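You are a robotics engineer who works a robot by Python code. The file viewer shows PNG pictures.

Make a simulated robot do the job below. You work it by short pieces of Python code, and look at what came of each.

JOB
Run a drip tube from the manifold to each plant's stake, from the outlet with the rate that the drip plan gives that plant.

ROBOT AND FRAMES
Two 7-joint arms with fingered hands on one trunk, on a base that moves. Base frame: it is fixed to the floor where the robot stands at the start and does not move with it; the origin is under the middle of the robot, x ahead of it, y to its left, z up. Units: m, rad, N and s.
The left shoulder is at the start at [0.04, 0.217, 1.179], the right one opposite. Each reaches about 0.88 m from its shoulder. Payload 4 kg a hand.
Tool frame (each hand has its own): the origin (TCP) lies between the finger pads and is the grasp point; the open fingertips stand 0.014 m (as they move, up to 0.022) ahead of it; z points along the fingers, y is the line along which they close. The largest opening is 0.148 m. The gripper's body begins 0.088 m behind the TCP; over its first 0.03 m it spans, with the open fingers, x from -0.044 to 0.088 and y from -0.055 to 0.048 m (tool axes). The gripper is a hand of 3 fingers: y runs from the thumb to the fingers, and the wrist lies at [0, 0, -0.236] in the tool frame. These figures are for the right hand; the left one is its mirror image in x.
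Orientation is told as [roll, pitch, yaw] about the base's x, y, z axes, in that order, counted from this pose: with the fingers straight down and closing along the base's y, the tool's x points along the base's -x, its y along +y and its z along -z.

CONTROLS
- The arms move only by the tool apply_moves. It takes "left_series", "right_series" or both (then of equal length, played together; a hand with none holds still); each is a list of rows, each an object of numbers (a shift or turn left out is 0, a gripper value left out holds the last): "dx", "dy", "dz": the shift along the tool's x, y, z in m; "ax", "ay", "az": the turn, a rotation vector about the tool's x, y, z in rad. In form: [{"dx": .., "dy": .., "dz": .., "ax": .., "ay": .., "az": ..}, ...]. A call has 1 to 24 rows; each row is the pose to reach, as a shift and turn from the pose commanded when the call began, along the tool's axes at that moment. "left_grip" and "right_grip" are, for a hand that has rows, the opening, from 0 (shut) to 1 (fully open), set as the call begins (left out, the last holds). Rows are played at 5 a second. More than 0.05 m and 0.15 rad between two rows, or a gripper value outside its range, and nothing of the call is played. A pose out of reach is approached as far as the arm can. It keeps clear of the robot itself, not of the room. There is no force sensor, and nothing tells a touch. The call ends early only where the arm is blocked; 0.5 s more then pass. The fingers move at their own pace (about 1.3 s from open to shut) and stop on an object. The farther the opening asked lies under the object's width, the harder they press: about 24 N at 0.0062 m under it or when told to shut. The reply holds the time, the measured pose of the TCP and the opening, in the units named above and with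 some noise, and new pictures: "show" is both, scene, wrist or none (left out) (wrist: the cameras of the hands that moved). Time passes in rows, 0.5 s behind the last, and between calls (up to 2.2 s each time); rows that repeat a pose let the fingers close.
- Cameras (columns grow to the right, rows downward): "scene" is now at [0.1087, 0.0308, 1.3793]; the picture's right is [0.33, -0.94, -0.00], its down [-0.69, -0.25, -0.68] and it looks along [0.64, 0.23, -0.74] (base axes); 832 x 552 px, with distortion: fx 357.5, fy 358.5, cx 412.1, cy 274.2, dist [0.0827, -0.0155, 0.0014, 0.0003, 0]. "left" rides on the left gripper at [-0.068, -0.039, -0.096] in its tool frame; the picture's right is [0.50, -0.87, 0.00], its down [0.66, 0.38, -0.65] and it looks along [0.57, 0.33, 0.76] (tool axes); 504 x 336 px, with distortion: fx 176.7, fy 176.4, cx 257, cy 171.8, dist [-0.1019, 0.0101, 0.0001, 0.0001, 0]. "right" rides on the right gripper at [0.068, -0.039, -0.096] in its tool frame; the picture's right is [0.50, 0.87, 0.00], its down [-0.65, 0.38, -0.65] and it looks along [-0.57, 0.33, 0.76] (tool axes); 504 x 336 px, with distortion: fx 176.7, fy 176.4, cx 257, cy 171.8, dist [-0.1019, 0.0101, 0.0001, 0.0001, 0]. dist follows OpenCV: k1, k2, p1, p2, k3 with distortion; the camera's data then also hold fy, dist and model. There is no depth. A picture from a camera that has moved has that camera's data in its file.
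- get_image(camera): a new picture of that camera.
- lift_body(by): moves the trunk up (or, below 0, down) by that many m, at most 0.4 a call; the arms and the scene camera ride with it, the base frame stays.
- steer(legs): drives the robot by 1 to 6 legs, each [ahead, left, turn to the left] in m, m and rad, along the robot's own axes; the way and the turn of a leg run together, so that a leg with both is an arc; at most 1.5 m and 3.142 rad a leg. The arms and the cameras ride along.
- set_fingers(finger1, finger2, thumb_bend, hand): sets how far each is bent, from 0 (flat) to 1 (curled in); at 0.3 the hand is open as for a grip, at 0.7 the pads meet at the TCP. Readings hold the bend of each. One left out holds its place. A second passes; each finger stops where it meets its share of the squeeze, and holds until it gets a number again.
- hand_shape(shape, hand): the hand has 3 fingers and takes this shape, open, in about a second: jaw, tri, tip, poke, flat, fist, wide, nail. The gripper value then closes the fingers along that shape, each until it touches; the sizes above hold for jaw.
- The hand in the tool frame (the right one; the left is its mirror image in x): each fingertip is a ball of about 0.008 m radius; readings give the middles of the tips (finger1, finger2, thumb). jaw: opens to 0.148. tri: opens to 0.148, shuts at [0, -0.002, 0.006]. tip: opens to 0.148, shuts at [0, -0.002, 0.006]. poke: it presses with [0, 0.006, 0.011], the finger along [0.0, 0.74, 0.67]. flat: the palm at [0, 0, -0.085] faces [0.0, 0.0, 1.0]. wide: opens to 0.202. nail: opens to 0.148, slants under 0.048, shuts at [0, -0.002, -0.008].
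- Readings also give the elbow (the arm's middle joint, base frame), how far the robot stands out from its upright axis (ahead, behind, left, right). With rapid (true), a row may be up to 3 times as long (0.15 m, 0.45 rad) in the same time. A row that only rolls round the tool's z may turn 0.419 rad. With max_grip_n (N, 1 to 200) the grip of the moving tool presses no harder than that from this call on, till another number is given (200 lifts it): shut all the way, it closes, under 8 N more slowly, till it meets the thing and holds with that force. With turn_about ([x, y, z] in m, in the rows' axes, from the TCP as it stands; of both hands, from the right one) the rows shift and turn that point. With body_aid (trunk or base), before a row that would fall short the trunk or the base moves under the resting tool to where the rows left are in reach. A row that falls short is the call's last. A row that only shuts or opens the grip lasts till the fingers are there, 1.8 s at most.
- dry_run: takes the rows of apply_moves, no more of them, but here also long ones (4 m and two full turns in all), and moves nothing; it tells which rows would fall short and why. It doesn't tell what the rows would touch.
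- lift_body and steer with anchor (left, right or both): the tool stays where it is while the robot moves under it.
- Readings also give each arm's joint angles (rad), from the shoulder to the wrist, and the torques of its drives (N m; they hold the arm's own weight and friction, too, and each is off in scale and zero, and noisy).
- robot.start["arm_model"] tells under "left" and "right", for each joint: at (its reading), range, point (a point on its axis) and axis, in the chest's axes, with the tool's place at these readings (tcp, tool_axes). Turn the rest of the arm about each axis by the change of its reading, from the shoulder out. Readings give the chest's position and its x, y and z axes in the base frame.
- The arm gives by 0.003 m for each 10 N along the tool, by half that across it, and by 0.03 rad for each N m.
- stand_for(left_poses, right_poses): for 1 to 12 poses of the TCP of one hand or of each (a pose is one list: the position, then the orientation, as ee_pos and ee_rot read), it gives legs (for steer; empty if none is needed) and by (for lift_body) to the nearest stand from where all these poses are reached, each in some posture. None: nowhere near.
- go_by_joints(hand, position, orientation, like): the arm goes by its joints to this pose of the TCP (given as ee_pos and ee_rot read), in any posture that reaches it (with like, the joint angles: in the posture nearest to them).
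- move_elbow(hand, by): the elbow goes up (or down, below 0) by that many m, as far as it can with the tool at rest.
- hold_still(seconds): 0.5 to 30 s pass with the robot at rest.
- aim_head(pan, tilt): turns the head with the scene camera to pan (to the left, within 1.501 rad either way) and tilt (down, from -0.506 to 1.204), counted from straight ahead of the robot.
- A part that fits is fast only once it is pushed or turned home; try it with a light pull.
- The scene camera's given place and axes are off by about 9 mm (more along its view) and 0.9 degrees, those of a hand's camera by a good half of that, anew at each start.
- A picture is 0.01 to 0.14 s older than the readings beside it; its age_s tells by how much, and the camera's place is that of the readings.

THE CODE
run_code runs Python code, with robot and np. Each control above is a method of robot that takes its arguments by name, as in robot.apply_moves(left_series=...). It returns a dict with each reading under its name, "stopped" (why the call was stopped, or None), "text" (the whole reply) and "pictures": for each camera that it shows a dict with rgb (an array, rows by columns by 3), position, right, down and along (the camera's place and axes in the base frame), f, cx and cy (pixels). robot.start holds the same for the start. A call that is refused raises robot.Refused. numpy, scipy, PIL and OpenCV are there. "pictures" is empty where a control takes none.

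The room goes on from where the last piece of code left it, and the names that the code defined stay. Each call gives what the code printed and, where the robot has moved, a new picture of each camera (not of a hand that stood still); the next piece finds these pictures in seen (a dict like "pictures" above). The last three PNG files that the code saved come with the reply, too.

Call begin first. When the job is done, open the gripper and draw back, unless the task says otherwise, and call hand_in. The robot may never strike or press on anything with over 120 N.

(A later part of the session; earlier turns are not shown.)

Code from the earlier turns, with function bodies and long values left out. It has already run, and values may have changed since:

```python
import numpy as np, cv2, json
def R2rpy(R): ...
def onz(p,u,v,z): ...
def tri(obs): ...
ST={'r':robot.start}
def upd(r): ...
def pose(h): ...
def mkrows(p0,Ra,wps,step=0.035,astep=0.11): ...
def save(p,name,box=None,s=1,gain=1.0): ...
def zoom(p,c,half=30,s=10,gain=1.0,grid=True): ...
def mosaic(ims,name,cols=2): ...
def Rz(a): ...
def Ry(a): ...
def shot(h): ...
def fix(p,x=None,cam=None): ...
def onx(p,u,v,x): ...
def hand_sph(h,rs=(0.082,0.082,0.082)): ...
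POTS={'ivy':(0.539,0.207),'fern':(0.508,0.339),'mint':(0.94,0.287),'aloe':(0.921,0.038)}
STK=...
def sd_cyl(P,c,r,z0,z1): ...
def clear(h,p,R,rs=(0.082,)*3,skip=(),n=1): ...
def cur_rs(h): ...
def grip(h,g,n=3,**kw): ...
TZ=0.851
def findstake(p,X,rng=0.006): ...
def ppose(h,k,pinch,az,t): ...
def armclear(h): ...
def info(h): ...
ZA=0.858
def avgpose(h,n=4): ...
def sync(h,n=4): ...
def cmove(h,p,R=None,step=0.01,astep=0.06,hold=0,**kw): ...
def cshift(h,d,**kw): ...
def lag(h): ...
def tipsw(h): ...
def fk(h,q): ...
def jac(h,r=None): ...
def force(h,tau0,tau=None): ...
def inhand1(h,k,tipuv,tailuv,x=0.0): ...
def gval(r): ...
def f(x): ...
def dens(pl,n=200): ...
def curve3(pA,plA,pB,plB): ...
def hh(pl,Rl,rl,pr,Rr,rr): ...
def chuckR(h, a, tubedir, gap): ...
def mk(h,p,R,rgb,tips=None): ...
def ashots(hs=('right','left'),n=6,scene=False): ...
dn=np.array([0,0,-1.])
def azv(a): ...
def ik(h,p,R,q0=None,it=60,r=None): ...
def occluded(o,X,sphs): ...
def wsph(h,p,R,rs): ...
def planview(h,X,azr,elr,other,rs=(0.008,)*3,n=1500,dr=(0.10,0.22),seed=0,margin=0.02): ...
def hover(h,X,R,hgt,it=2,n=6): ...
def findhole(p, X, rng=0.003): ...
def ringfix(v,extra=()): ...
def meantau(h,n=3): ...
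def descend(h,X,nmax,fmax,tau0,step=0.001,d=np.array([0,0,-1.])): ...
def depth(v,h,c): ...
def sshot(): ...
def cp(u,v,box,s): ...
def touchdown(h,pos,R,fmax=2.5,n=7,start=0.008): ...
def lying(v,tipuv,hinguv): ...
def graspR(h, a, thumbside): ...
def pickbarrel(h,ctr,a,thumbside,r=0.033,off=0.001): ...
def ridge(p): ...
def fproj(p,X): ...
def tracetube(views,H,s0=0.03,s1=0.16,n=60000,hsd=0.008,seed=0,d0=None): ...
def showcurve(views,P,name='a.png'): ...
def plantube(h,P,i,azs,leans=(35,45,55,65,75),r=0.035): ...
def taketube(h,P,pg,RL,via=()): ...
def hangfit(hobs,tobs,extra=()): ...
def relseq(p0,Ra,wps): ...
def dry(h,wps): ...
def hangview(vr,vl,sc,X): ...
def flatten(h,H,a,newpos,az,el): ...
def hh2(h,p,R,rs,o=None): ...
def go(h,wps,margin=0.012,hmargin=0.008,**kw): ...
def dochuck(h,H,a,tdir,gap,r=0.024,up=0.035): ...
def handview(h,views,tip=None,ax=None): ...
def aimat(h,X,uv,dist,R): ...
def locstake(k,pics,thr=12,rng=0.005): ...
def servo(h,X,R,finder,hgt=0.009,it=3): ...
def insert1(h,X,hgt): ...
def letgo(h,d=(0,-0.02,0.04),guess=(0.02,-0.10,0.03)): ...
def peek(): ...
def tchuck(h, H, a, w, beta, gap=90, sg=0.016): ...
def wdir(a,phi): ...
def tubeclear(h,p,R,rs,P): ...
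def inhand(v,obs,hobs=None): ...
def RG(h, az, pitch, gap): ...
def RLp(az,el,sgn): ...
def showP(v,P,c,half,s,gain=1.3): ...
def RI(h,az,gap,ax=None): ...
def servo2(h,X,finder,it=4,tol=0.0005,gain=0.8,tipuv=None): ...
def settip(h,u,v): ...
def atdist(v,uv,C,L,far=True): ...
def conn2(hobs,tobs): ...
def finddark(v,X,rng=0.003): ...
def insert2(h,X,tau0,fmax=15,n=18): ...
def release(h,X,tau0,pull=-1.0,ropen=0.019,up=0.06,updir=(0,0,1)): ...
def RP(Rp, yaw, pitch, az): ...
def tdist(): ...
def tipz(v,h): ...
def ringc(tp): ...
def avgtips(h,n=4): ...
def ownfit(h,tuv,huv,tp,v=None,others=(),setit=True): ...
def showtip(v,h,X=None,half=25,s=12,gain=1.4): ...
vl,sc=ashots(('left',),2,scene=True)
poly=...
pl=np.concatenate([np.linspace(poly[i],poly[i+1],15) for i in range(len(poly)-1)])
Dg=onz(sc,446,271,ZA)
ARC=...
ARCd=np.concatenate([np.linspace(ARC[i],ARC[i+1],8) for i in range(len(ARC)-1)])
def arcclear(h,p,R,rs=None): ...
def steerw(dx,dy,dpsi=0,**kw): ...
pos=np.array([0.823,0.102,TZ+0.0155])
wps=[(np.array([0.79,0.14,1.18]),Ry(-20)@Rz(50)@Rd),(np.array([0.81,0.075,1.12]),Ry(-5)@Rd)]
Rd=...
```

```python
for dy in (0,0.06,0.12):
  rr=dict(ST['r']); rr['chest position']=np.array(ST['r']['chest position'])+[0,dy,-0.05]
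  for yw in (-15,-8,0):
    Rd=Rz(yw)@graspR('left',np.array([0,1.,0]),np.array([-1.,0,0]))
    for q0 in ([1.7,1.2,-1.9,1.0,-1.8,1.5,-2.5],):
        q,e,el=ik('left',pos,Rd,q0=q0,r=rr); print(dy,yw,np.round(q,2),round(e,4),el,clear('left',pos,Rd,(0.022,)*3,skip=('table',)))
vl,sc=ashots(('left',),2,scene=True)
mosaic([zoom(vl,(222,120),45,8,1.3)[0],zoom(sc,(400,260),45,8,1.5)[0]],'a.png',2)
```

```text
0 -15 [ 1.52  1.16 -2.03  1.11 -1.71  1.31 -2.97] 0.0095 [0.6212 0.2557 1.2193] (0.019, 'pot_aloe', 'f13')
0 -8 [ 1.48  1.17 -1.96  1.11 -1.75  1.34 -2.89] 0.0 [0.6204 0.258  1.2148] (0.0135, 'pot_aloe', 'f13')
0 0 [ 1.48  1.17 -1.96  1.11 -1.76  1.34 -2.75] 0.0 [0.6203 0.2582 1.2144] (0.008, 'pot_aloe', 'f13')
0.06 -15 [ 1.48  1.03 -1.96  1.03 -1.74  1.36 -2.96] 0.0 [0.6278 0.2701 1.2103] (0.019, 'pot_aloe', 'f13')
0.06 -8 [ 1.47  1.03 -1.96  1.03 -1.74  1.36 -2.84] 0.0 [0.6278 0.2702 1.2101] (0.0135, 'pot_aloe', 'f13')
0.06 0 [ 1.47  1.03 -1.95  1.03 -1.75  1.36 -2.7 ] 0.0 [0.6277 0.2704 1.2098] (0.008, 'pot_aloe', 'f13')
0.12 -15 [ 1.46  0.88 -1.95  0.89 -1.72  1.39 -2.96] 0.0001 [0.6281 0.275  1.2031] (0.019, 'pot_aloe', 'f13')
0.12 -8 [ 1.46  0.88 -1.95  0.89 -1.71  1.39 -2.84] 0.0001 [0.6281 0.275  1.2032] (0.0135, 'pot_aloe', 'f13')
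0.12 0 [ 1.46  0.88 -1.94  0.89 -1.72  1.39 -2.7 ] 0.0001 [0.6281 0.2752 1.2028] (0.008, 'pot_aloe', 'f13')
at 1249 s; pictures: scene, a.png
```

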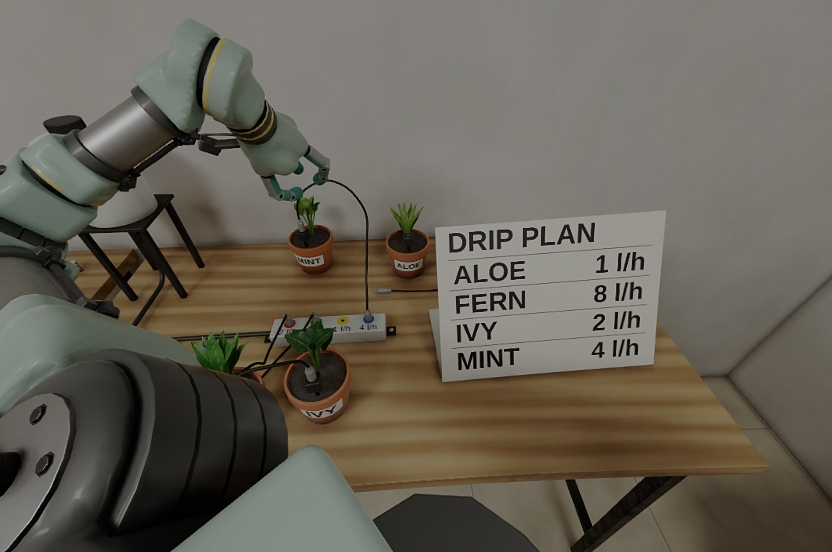

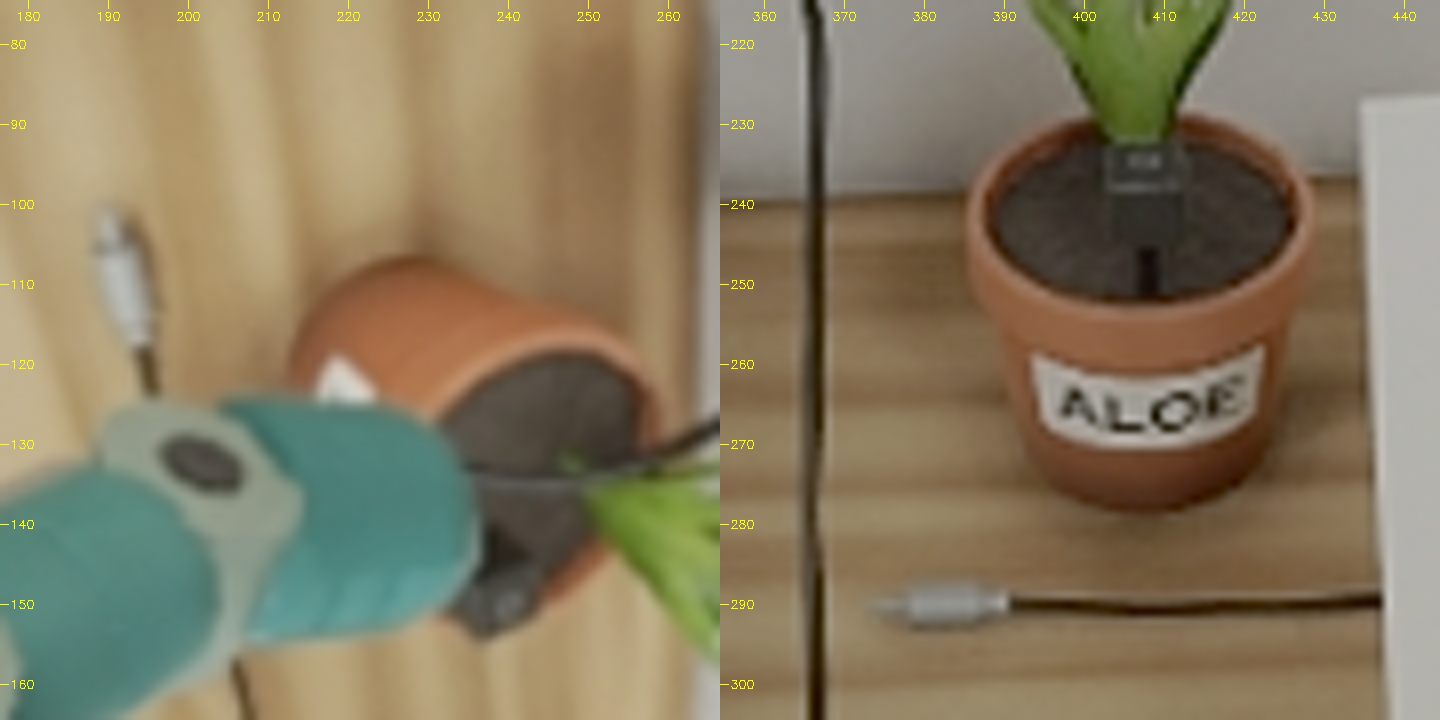

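```python
print(tri([(vl,240.3,149.5),(sc,407.5,234.6)]),onz(vl,240.3,149.5,0.9876))
print('rim',onz(sc,385.3,241,0.945),onz(sc,428.6,240.5,0.945),onz(sc,407,254.5,0.945),onz(sc,407,228.3,0.945),onz(vl,247,115.5,0.945))
ctr,a=lying(vl,(189.5,100.3),(194.3,117.8)); lying(sc,(373.5,290.3),(390.6,289.8))
Rd=Rz(-7)@graspR('left',np.array([0,1.,0]),np.array([-1.,0,0]))
p,R=pose('left')
wps=[(np.array([0.78,0.17,1.19]),Ry(-20)@Rz(140)@Rd),(np.array([0.79,0.12,1.17]),Ry(-15)@Rz(60)@Rd),(np.array([0.81,0.075,1.10]),Ry(-5)@Rd)]
go('left',wps,step=0.02,astep=0.12); info('left')
vl,sc=ashots(('left',),2,scene=True); save(vl,'l.png',(150,0,400,180),4,1.2)
```

```text
(array([0.8803, 0.0403, 0.9841]), [array([0.2, 0.1]), array([-0.1,  0.2])]) [0.8778 0.0443 0.9876]
rim [0.9103 0.0956 0.945 ] [ 0.9081 -0.0123  0.945 ] [0.8552 0.0424 0.945 ] [0.9627 0.0407 0.945 ] [0.9267 0.0956 0.945 ]
tip [0.8266 0.1296 0.858 ] hinge [0.827  0.0836 0.858 ] len 0.046 az 90.6
tip [0.8252 0.1277 0.858 ] hinge [0.8254 0.0853 0.858 ] len 0.0424 az 90.2
left [0.8082, 0.0744, 1.0998] q [1.634, 1.286, -1.522, 1.428, -2.304, 1.998, -2.922] elbow [0.6118, 0.2935, 1.3054] arm (0.181, 'board') hand (0.0632, 'board', 'cam')
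at 1257 s; pictures: scene, left, l.png
```

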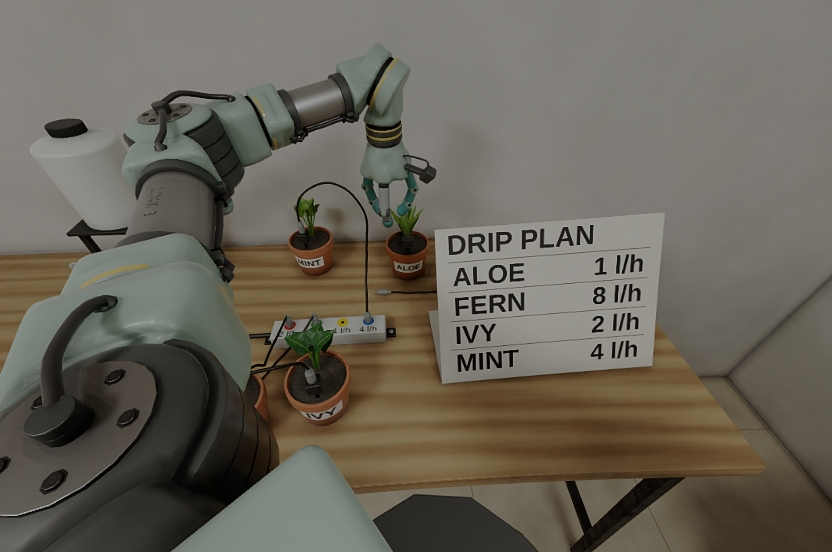

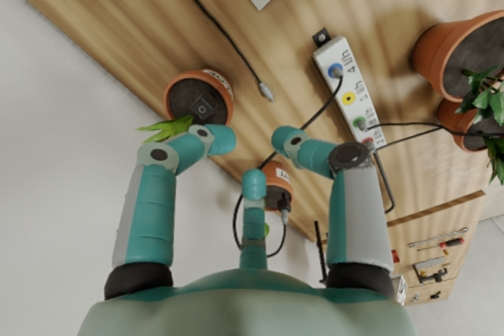

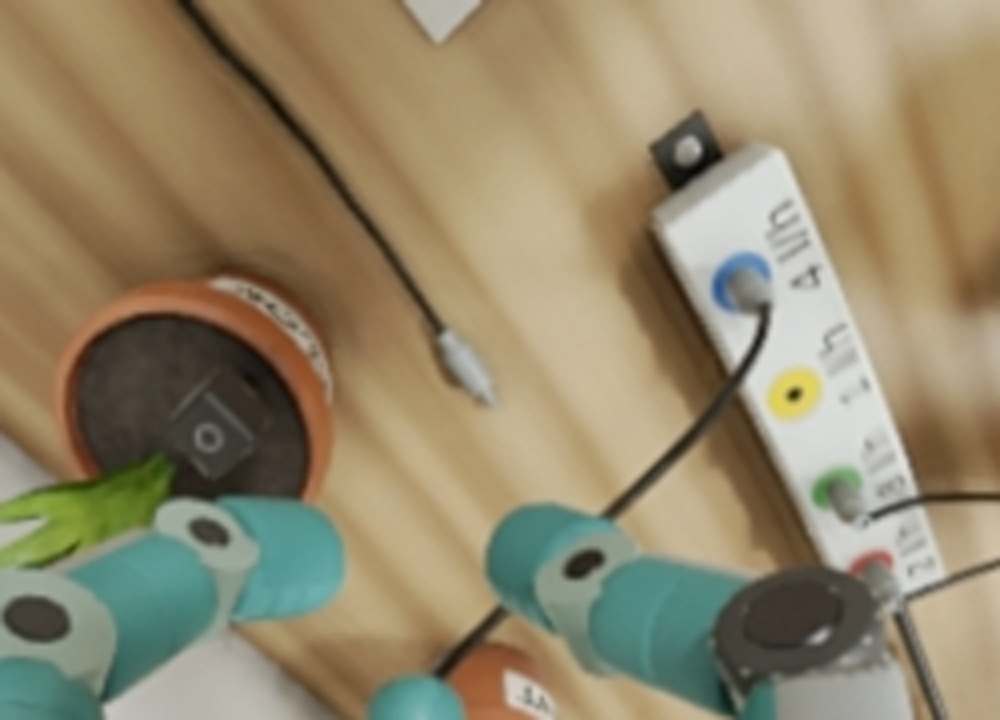

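```python
Xa,e=tri([(vl,201.6,109.1),(sc,*findstake(sc,np.array([0.878,0.042,0.9876]),0.008)[0])]); print(Xa,e,onz(vl,201.6,109.1,0.9876))
print('rim',[onz(vl,150+u/4-.4,w/4-.4,0.945) for u,w in ((58,385),(175,284),(330,440),(85,470))])
ctr,a=lying(vl,(150+494/4-.4,407/4-.4),(150+442/4-.4,331/4-.4))
STK['aloe']=onz(vl,201.6,109.1,0.9876); POTS['aloe']=np.array([0.909,0.042])
def potclear(h,p,R,rs,c):
    S,N=hand_sph(h,rs); P=p+S[:,:3]@R.T
    d=np.minimum(sd_cyl(P,c,0.0545,0.926,0.945),sd_cyl(P,c,0.046,0.84,0.945))-S[:,3]; i=d.argmin(); return round(float(d[i]),4),N[i]
rr=dict(ST['r']); rr['chest position']=np.array(ST['r']['chest position'])+[0,0,-0.05]
for yw in (-6,-10):
  for ln in (0,6,9):
    R=Ry(-ln)@Rz(yw)@graspR('left',a,np.array([-1.,0,0])); pos=ctr+[0.004,0.002,0]; pos[2]=TZ+0.0155+0.027*np.sin(np.radians(ln))
    print(yw,ln,potclear('left',pos,R,(0.026,)*3,POTS['aloe']),clear('left',pos,R,(0.026,)*3,skip=('table','pot_aloe')),arcclear('left',pos,R,(0.026,)*3),np.round(ik('left',pos,R,r=rr)[0],2))
```

```text
[0.8803 0.0396 0.9845] [array([-0.2, -0.3]), array([-0.2, -0. ])] [0.8786 0.0396 0.9876]
rim [array([ 0.9356, -0.0063,  0.945 ]), array([ 0.8709, -0.0009,  0.945 ]), array([0.866 , 0.0735, 0.945 ]), array([0.9573, 0.0219, 0.945 ])]
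tip [0.8277 0.1276 0.858 ] hinge [0.8269 0.0839 0.858 ] len 0.0437 az 89.0
-6 0 (-0.0057, 'f12') (0.0096, 'stake_aloe', 'f11') (-0.0167, 'body-0.17') [ 1.21  1.17 -1.52  1.05 -1.99  1.49 -2.96]
-6 6 (0.0004, 'f12') (0.0148, 'stake_aloe', 'f12') (-0.0189, 'body-0.14') [ 1.19  1.23 -1.51  1.22 -2.07  1.39 -2.78]
-6 9 (0.0014, 'f13') (0.0167, 'stake_aloe', 'f12') (-0.02, 'body-0.14') [ 1.18  1.26 -1.51  1.29 -2.12  1.35 -2.69]
-10 0 (-0.003, 'f12') (0.0113, 'stake_aloe', 'f11') (-0.0167, 'body-0.17') [ 1.3   1.17 -1.69  1.05 -1.89  1.43 -2.97]
-10 6 (0.0031, 'f12') (0.0172, 'stake_aloe', 'f12') (-0.0189, 'body-0.14') [ 1.19  1.23 -1.52  1.22 -2.06  1.39 -2.85]
-10 9 (0.0043, 'f13') (0.0193, 'stake_aloe', 'f12') (-0.02, 'body-0.14') [ 1.19  1.26 -1.52  1.29 -2.11  1.35 -2.76]
at 1257 s; pictures: none, as the robot has not moved
```

```python
upd(robot.lift_body(by=-0.05,anchor='left'))
ln=7; Rd=Ry(-ln)@Rz(-13)@graspR('left',a,np.array([-1.,0,0])); pos=ctr+[0.003,0.003,0]; pos[2]=TZ+0.0155+0.029*np.sin(np.radians(ln))
rs=(0.029,)*3; grip('left',gval(0.029),2)
wps=[(np.array([0.805,0.07,1.0]),Rd),(np.array([0.803,0.075,0.92]),Rd),(pos+[-0.012,0,0.035],Rd)]
print([(potclear('left',p,R,rs,POTS['aloe']),arcclear('left',p,R,rs)) for p,R in wps+[(pos+[-0.002,0,0.015],Rd),(pos,Rd)]])
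go('left',wps,step=0.012,margin=0.002,skip=('pot_aloe',)); info('left')
vl,sc=ashots(('left',),2,scene=True); mosaic([zoom(vl,(240,130),70,5,1.2)[0],zoom(sc,(385,255),70,5,1.5)[0]],'a.png',2)
```

```text
[((0.0566, 'f19'), (0.0113, 'f23')), ((0.0331, 'f15'), (0.0075, 'palm')), ((0.0161, 'f13'), (-0.0207, 'body-0.12')), ((0.0055, 'f13'), (-0.0213, 'body-0.14')), ((0.0061, 'f13'), (-0.0206, 'body-0.14'))]
Traceback (most recent call last):
  File "code178", line 6, in <module>
    go('left',wps,step=0.012,margin=0.002,skip=('pot_aloe',)); info('left')
    ~~^^^^^^^^^^^^^^^^^^^^^^^^^^^^^^^^^^^^^^^^^^^^^^^^^^^^^^^
  File "code83", line 11, in go
    return _go(h,wps,margin,**kw)
  File "code19", line 8, in go
    if c[0]<min(margin,c0[0]-0.0005): raise RuntimeError('clearance %s'%(c,))
                                      ^^^^^^^^^^^^^^^^^^^^^^^^^^^^^^^^^^^^^^^
RuntimeError: clearance (-0.0085, 'board', 'cam')
at 1260 s; pictures: scene, right, left
```

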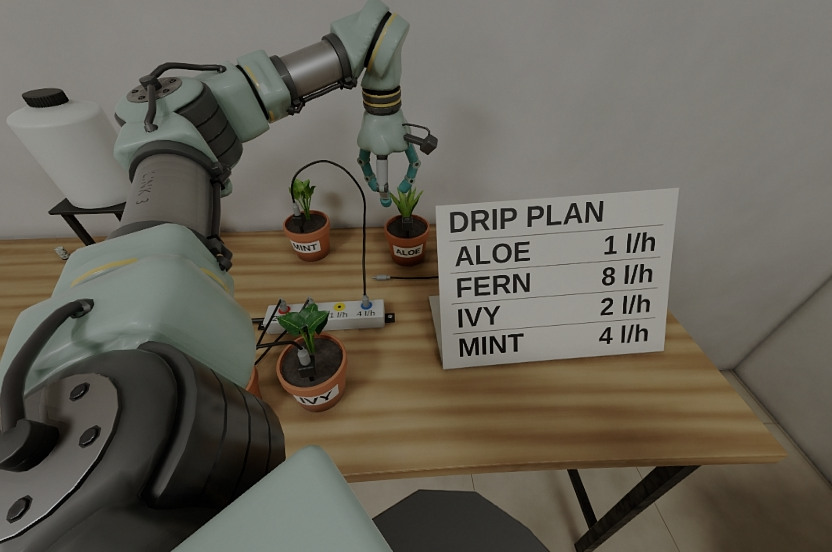

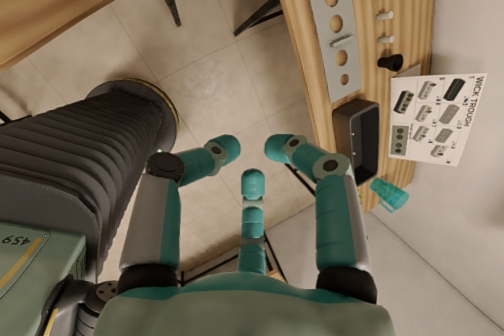

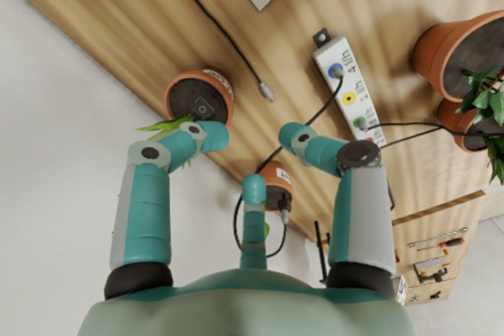

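```python
print('board corner',onx(sc,436,204,0.72))
wps=[(np.array([0.828,0.088,1.07]),Rd),(np.array([0.828,0.088,0.98]),Rd),(np.array([0.817,0.094,0.93]),Rd),(pos+[-0.012,0,0.035],Rd)]
rows=mkrows(*pose('left'),wps,0.015,0.1)
for p,R in rows[::2]: print(p,potclear('left',p,R,rs,POTS['aloe']),arcclear('left',p,R,rs),clear('left',p,R,rs,skip=('pot_aloe','table')))
go('left',wps[:2],step=0.012,margin=0.008,skip=('pot_aloe',)); info('left')
vl,sc=ashots(('left',),1,scene=True); mosaic([zoom(sc,(385,215),70,6,1.5)[0]],'a.png',1)
```

```text
board corner [ 0.72   -0.0098  1.1683]
[0.8155 0.0791 1.0905] (0.1354, 'f19') (0.0475, 'f29') (0.0555, 'board', 'cam')
[0.828 0.088 1.07 ] (0.1137, 'f19') (0.0252, 'f29') (0.0436, 'board', 'cam')
[0.828  0.088  1.0443] (0.0884, 'f19') (0.0138, 'f29') (0.0263, 'board', 'cam')
[0.828  0.088  1.0186] (0.0635, 'f19') (0.0047, 'f24') (0.0186, 'board', 'cam')
[0.828  0.088  0.9929] (0.0393, 'f19') (-0.003, 'f23') (0.0231, 'stake_aloe', 'f19')
[0.8252 0.0895 0.9675] (0.021, 'f19') (-0.002, 'f21') (0.0234, 'stake_aloe', 'f15')
[0.8197 0.0925 0.9425] (0.0207, 'f18') (-0.0075, 'f20') (0.0252, 'stake_aloe', 'f13')
[0.8176 0.1004 0.9175] (0.0191, 'f14') (-0.0178, 'palm') (0.0273, 'stake_aloe', 'f13')
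left [0.8269, 0.0865, 0.9797] q [1.869, 1.267, -2.086, 1.379, -1.988, 1.536, -2.868] elbow [0.6119, 0.2937, 1.2693] arm (0.095, 'board') hand (0.0231, 'stake_aloe', 'f17')
at 1263 s; pictures: scene, left, a.png
```

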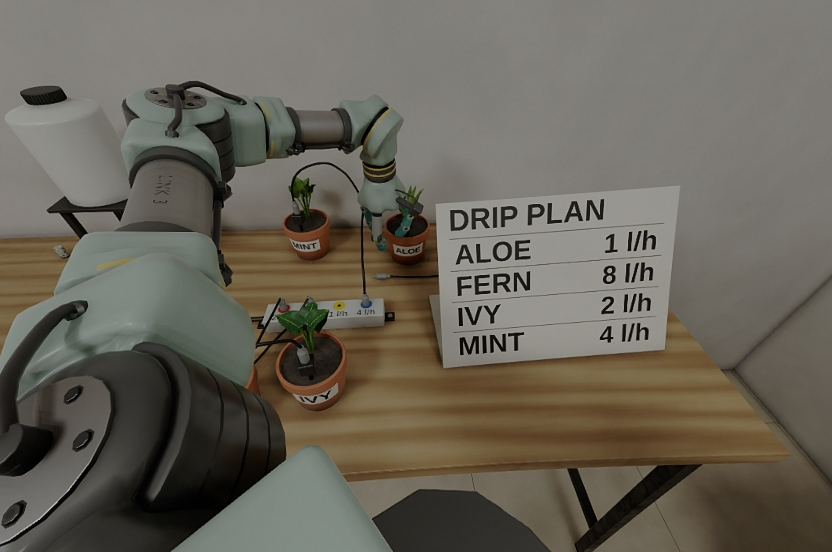

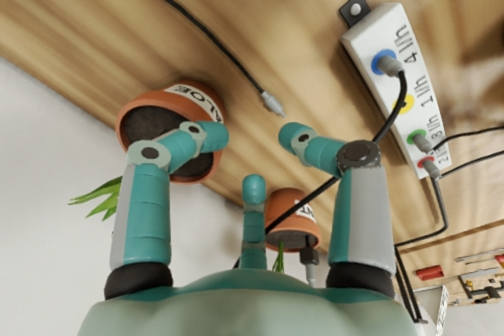

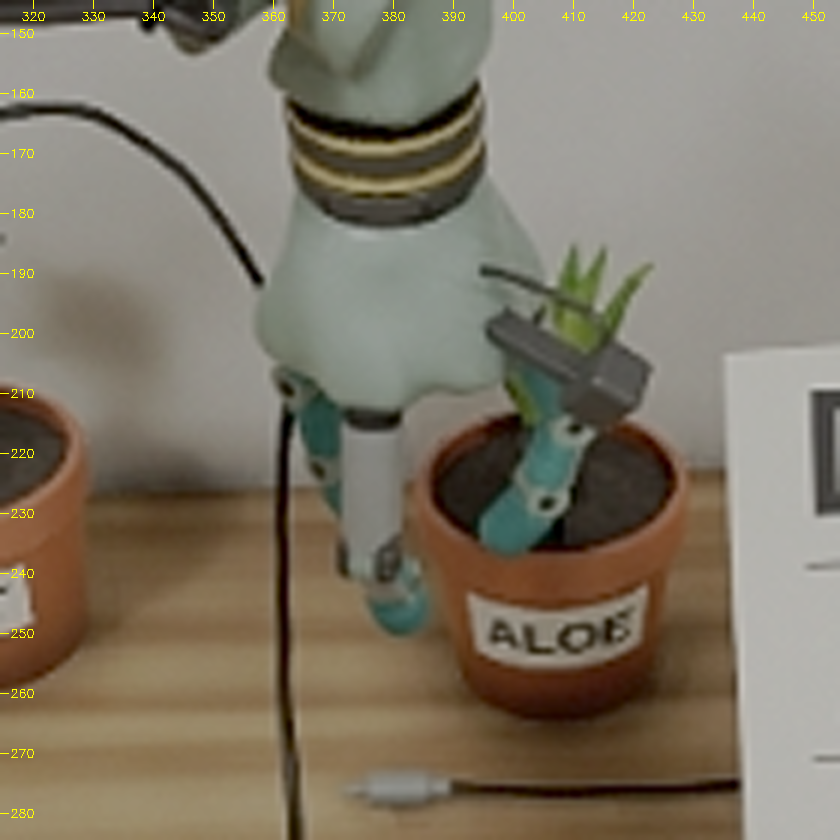

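```python
go('left',wps[2:],step=0.01,margin=0.008,skip=('pot_aloe',)); info('left')
vl,sc=ashots(('left',),2,scene=True); mosaic([zoom(vl,(255,130),40,8,1.2)[0],zoom(sc,(360,230),80,4,1.5)[0]],'a.png',2)
```

```text
left [0.819, 0.1075, 0.905] q [1.681, 1.295, -2.075, 1.398, -1.955, 1.314, -2.759] elbow [0.6063, 0.2996, 1.2428] arm (0.0711, 'board') hand (0.0149, 'pot_aloe', 'f13')
at 1266 s; pictures: scene, left, a.png
```

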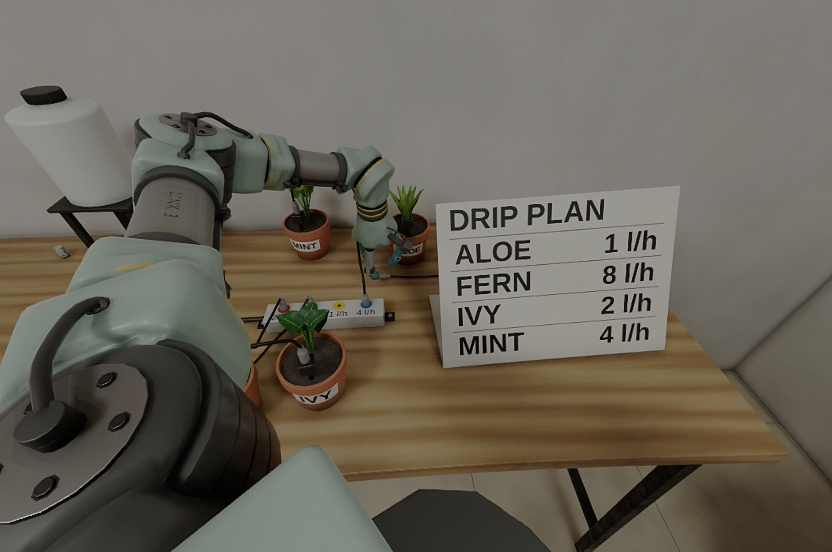

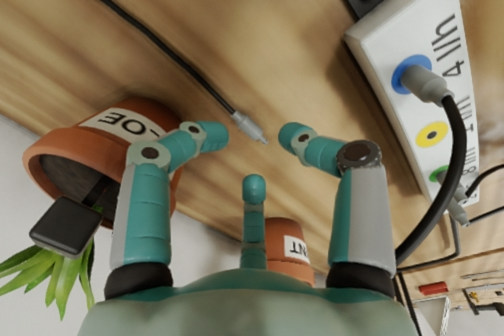

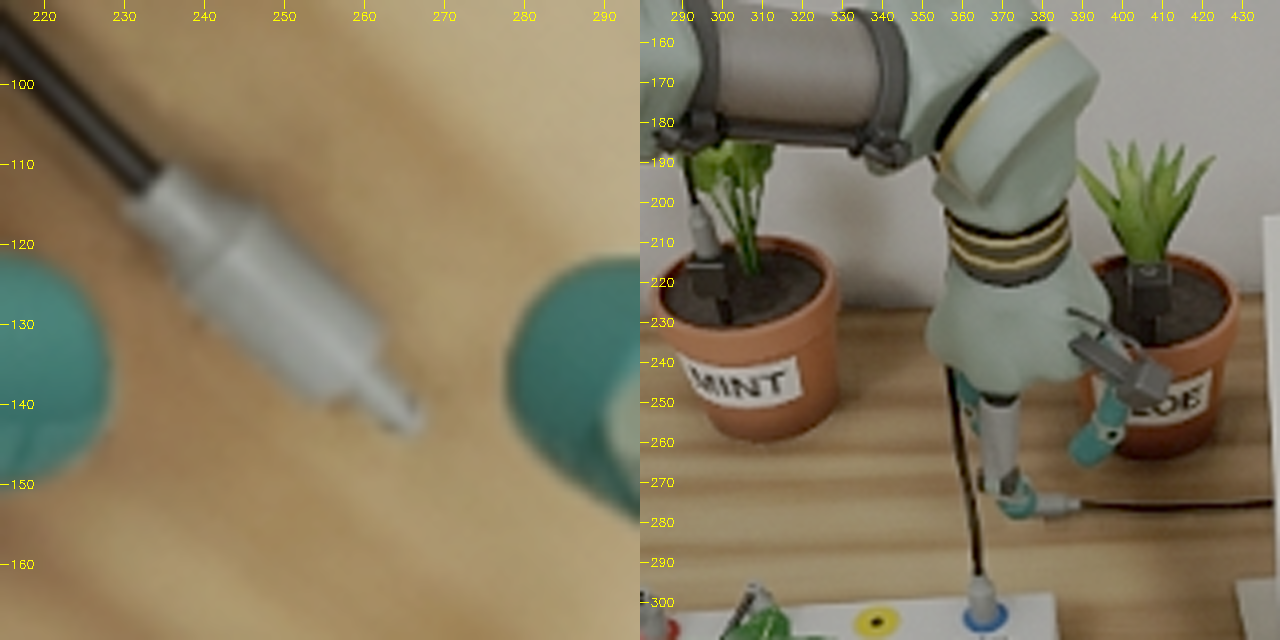

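```python
ctr,a=lying(vl,(267,143),(232.5,112.3))
pos=ctr+[0.003,0.002,0]; pos[2]=TZ+0.0155+0.029*np.sin(np.radians(ln)); print(pos,potclear('left',pos,Rd,rs,POTS['aloe']))
go('left',[(pos+[-0.003,0,0.018],Rd)],step=0.008,margin=0.002,skip=('pot_aloe','table'))
touchdown('left',pos,Rd,fmax=2.5)
v0=fix(shot('left')); print(tipsw('left'))
rr=grip('left',0.0,5); print('closed',rr['left_gripper_width'],rr['left_fingertips'])
cshift('left',[-0.008,0,0.02],step=0.005); print('lifted',ST['r']['left_gripper_width'],ST['r']['left_fingertips'])
v1=fix(shot('left')); mosaic([zoom(v,(255,150),50,5,1.3)[0] for v in (v0,v1)],'b.png',2)
```

```text
tip [0.8263 0.1279 0.858 ] hinge [0.8269 0.0832 0.858 ] len 0.0448 az 90.8
[0.8296 0.1055 0.87  ] (0.0065, 'f13')
touch [0.8631 0.8637 0.8588] [-1.1  0.6  2.9]
[[0.8384 0.077  0.863 ]
 [0.8505 0.1257 0.8635]
 [0.8031 0.1108 0.8588]]
closed 0.0141 [[-0.0095, 0.008, 0.0043], [0.0033, 0.0071, 0.0024], [0.0005, -0.015, 0.0045]]
lifted 0.014 [[-0.0095, 0.008, 0.0043], [0.0033, 0.0071, 0.0024], [0.0005, -0.015, 0.0045]]
at 1278 s; pictures: scene, left, b.png
```

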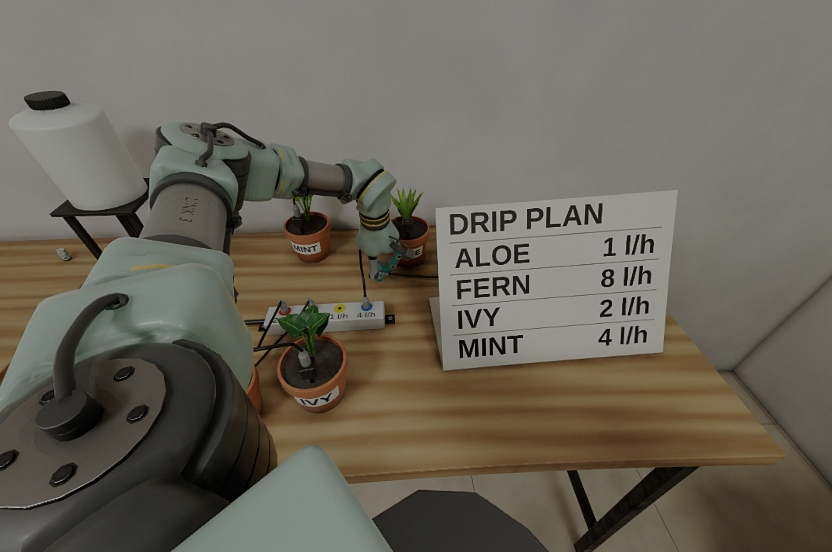

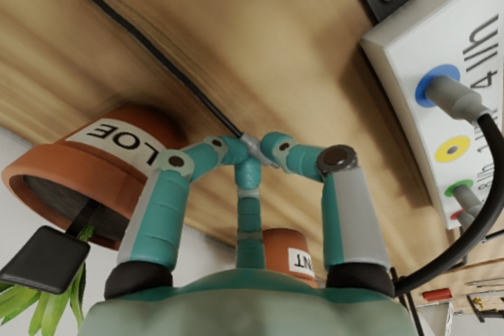

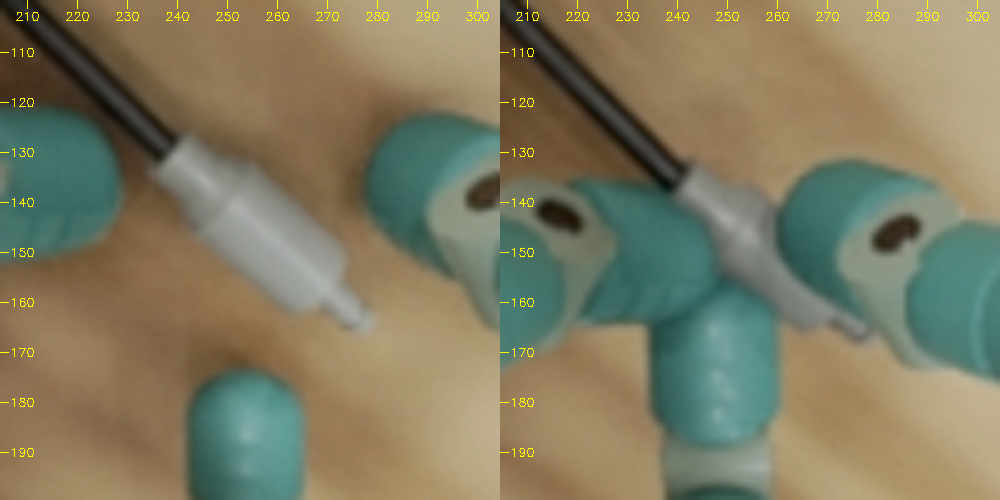

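```python
wps=[(np.array([0.817,0.096,0.93]),Rd),(np.array([0.826,0.088,0.98]),Rd),(np.array([0.826,0.086,1.08]),Rd)]
go('left',wps,step=0.012,margin=0.006,skip=('pot_aloe','table')); info('left'); print(ST['r']['left_gripper_width'])
sc=sshot(); save(sc,'s.png',(270,120,480,330),4,1.4)
wps=[(np.array([0.815,0.07,1.20]),Ry(-25)@Rz(15)@Rd),(np.array([0.81,0.07,1.33]),Ry(-50)@Rz(30)@Rd),(np.array([0.80,0.09,1.45]),Ry(-65)@Rz(35)@Rd)]
print(dry('left',wps)[:300])
```

```text
left [0.8276, 0.0857, 1.0816] q [2.115, 1.248, -2.115, 1.365, -2.075, 1.82, -3.014] elbow [0.6065, 0.2944, 1.3095] arm (0.1718, 'board') hand (0.0518, 'board', 'cam')
0.0139
left hand would fall short: row 5 (row 5: joint 1, 5 at its end (1 is at the shoulder); short by 0.005 m and 0.017 rad; another posture of the arm reaches the last pose; with body_aid the robot looks for a place from which the rows are in reach)
left fingertips at the last pose, as now bent (base fr
at 1282 s; pictures: scene, left, s.png
```

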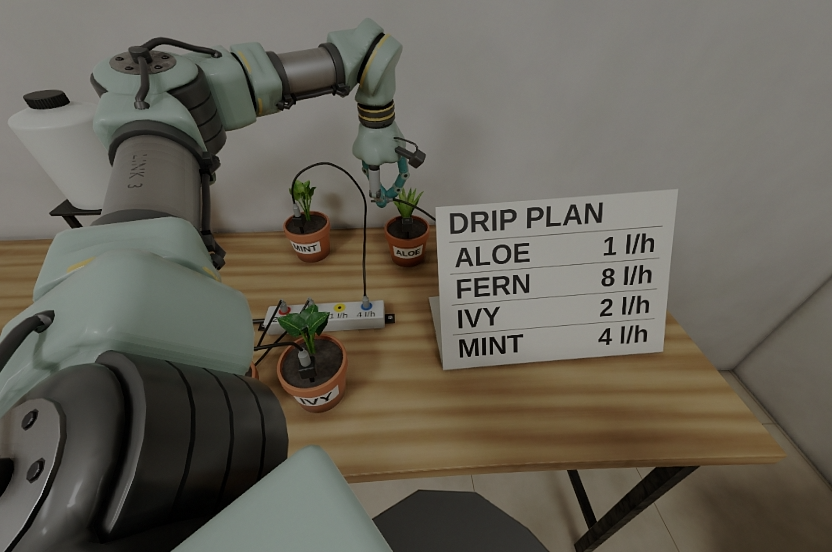

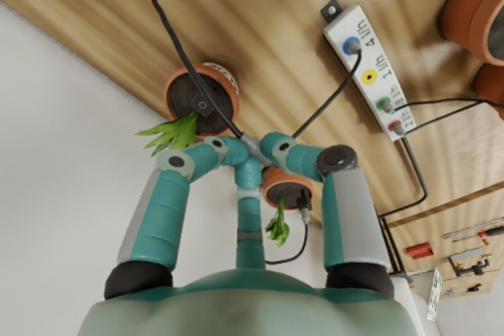

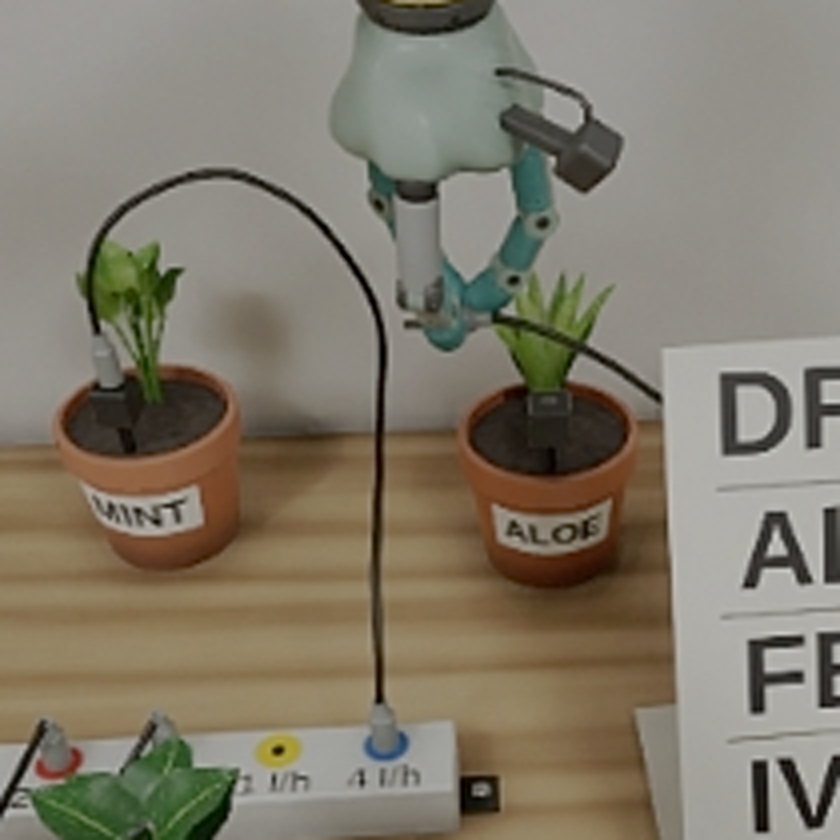

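```python
print(ST['r']['chest position']); upd(robot.lift_body(by=0.07)); info('left')
best=None
for az in (-30,-15,-45):
  for yw in (25,45):
    wps=[(np.array([0.82,0.07,1.22]),RP(Rd,yw*0.5,25,az)),(np.array([0.81,0.06,1.34]),RP(Rd,yw,50,az)),(np.array([0.805,0.07,1.47]),RP(Rd,yw,70,az))]
    t=dry('left',wps).split('\n')[0]; print(az,yw,t[:120])
    if best is None and t.startswith('every'): best=wps
```

```text
[0.0785, 0.0617, 1.2497]
left [0.8266, 0.0861, 1.1503] q [2.135, 1.244, -2.154, 1.367, -2.053, 1.798, -3.002] elbow [0.6053, 0.2969, 1.3838] arm (0.1817, 'wall') hand (0.1129, 'board', 'cam')
-30 25 every row is in reach
-30 45 every row is in reach
-15 25 left hand would fall short: row 3 (row 3: joint 1, 5 at its end (1 is at the shoulder); short by 0.021 m and 0.07 rad; a
-15 45 left hand would fall short: row 5 (row 5: joint 1, 5 at its end (1 is at the shoulder); short by 0.008 m and 0.035 rad; 
-45 25 every row is in reach
-45 45 every row is in reach
at 1284 s; pictures: scene, right, left
```

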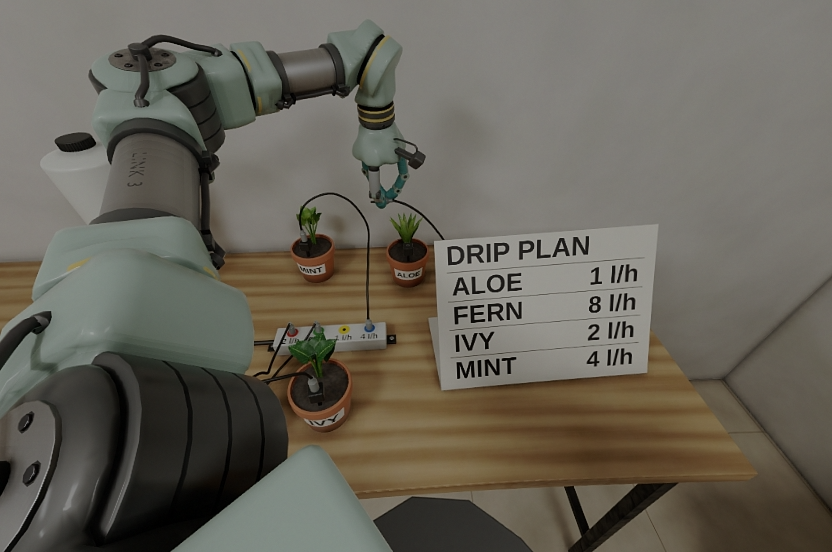

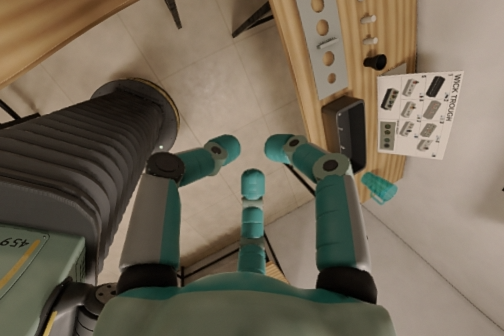

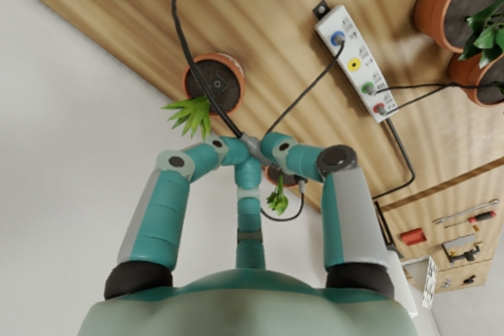

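```python
wps=[(np.array([0.81,0.08,1.23]),RP(Rd,8,25,-35)),(np.array([0.80,0.08,1.35]),RP(Rd,12,48,-35))]
go('left',wps,step=0.01,astep=0.05); info('left'); print(ST['r']['left_gripper_width'])
sc=sshot(); save(sc,'s.png',(300,60,540,340),3,1.4)
go('left',[(np.array([0.795,0.10,1.50]),RP(Rd,12,68,-35))],step=0.01,astep=0.05); info('left'); print(ST['r']['left_gripper_width'])
```

```text
left [0.8005, 0.0783, 1.3512] q [2.428, 1.574, -1.796, 2.002, -2.494, 1.759, -2.471] elbow [0.5626, 0.3897, 1.3389] arm (0.2341, 'plant_fern') hand (0.2235, 'wall', 'f29')
0.014
left [0.7953, 0.1006, 1.4995] q [2.51, 1.536, -1.569, 1.953, -2.532, 1.728, -2.513] elbow [0.559, 0.3912, 1.3573] arm (0.2525, 'plant_fern') hand (0.2294, 'wall', 'f29')
0.0001
at 1294 s; pictures: scene, left, s.png
```

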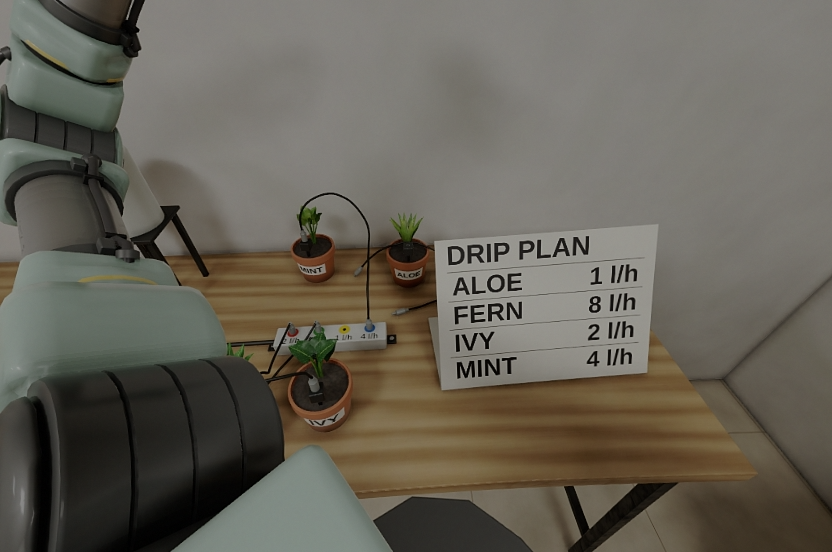

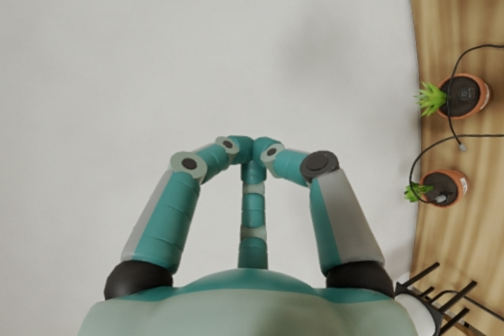

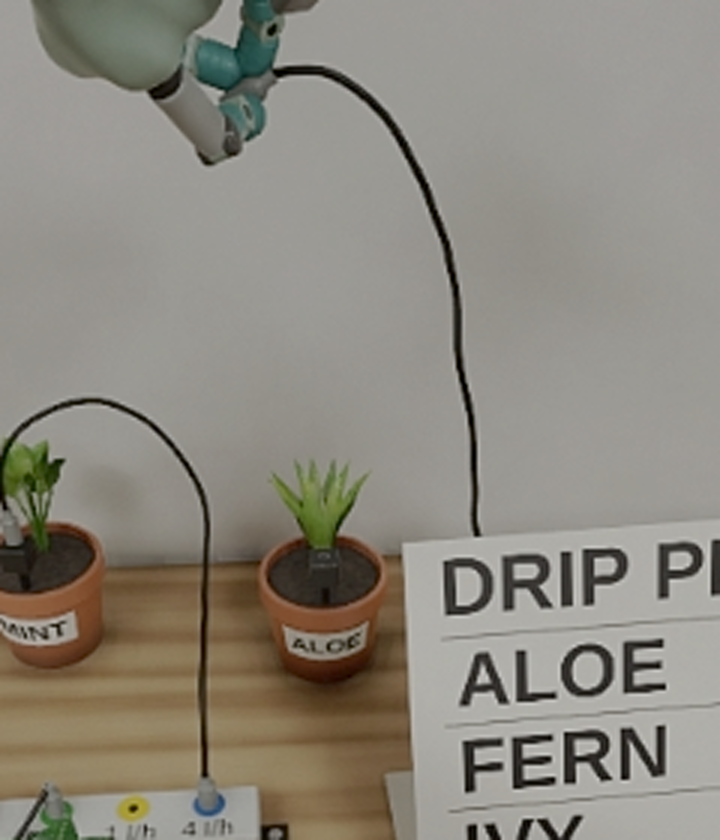

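```python
upd(robot.hold_still(seconds=1))
R=chuckR('left',dn,azv(-90),210); R=Rz(25)@Rd
wps=[(np.array([0.79,0.08,1.35]),RP(Rd,25,35,-35)),(np.array([0.80,0.07,1.22]),RP(Rd,25,10,-35))]
grip('left',gval(0.05),2); go('left',wps,step=0.025,astep=0.1); info('left')
vl,sc=ashots(('left',),2,scene=True); save(sc,'s.png',(270,170,480,360),5,1.5); save(vl,'l.png',None,3,1.2)
```

```text
POSE ERR left [-0.002   0.0024 -0.0014] 0.004476091517726135
left [0.798, 0.0724, 1.2186] q [2.236, 1.309, -1.998, 1.6, -2.272, 1.995, -2.492] elbow [0.5935, 0.3168, 1.3857] arm (0.2411, 'wall') hand (0.1033, 'board', 'th9')
at 1302 s; pictures: scene, left, s.png, l.png
```

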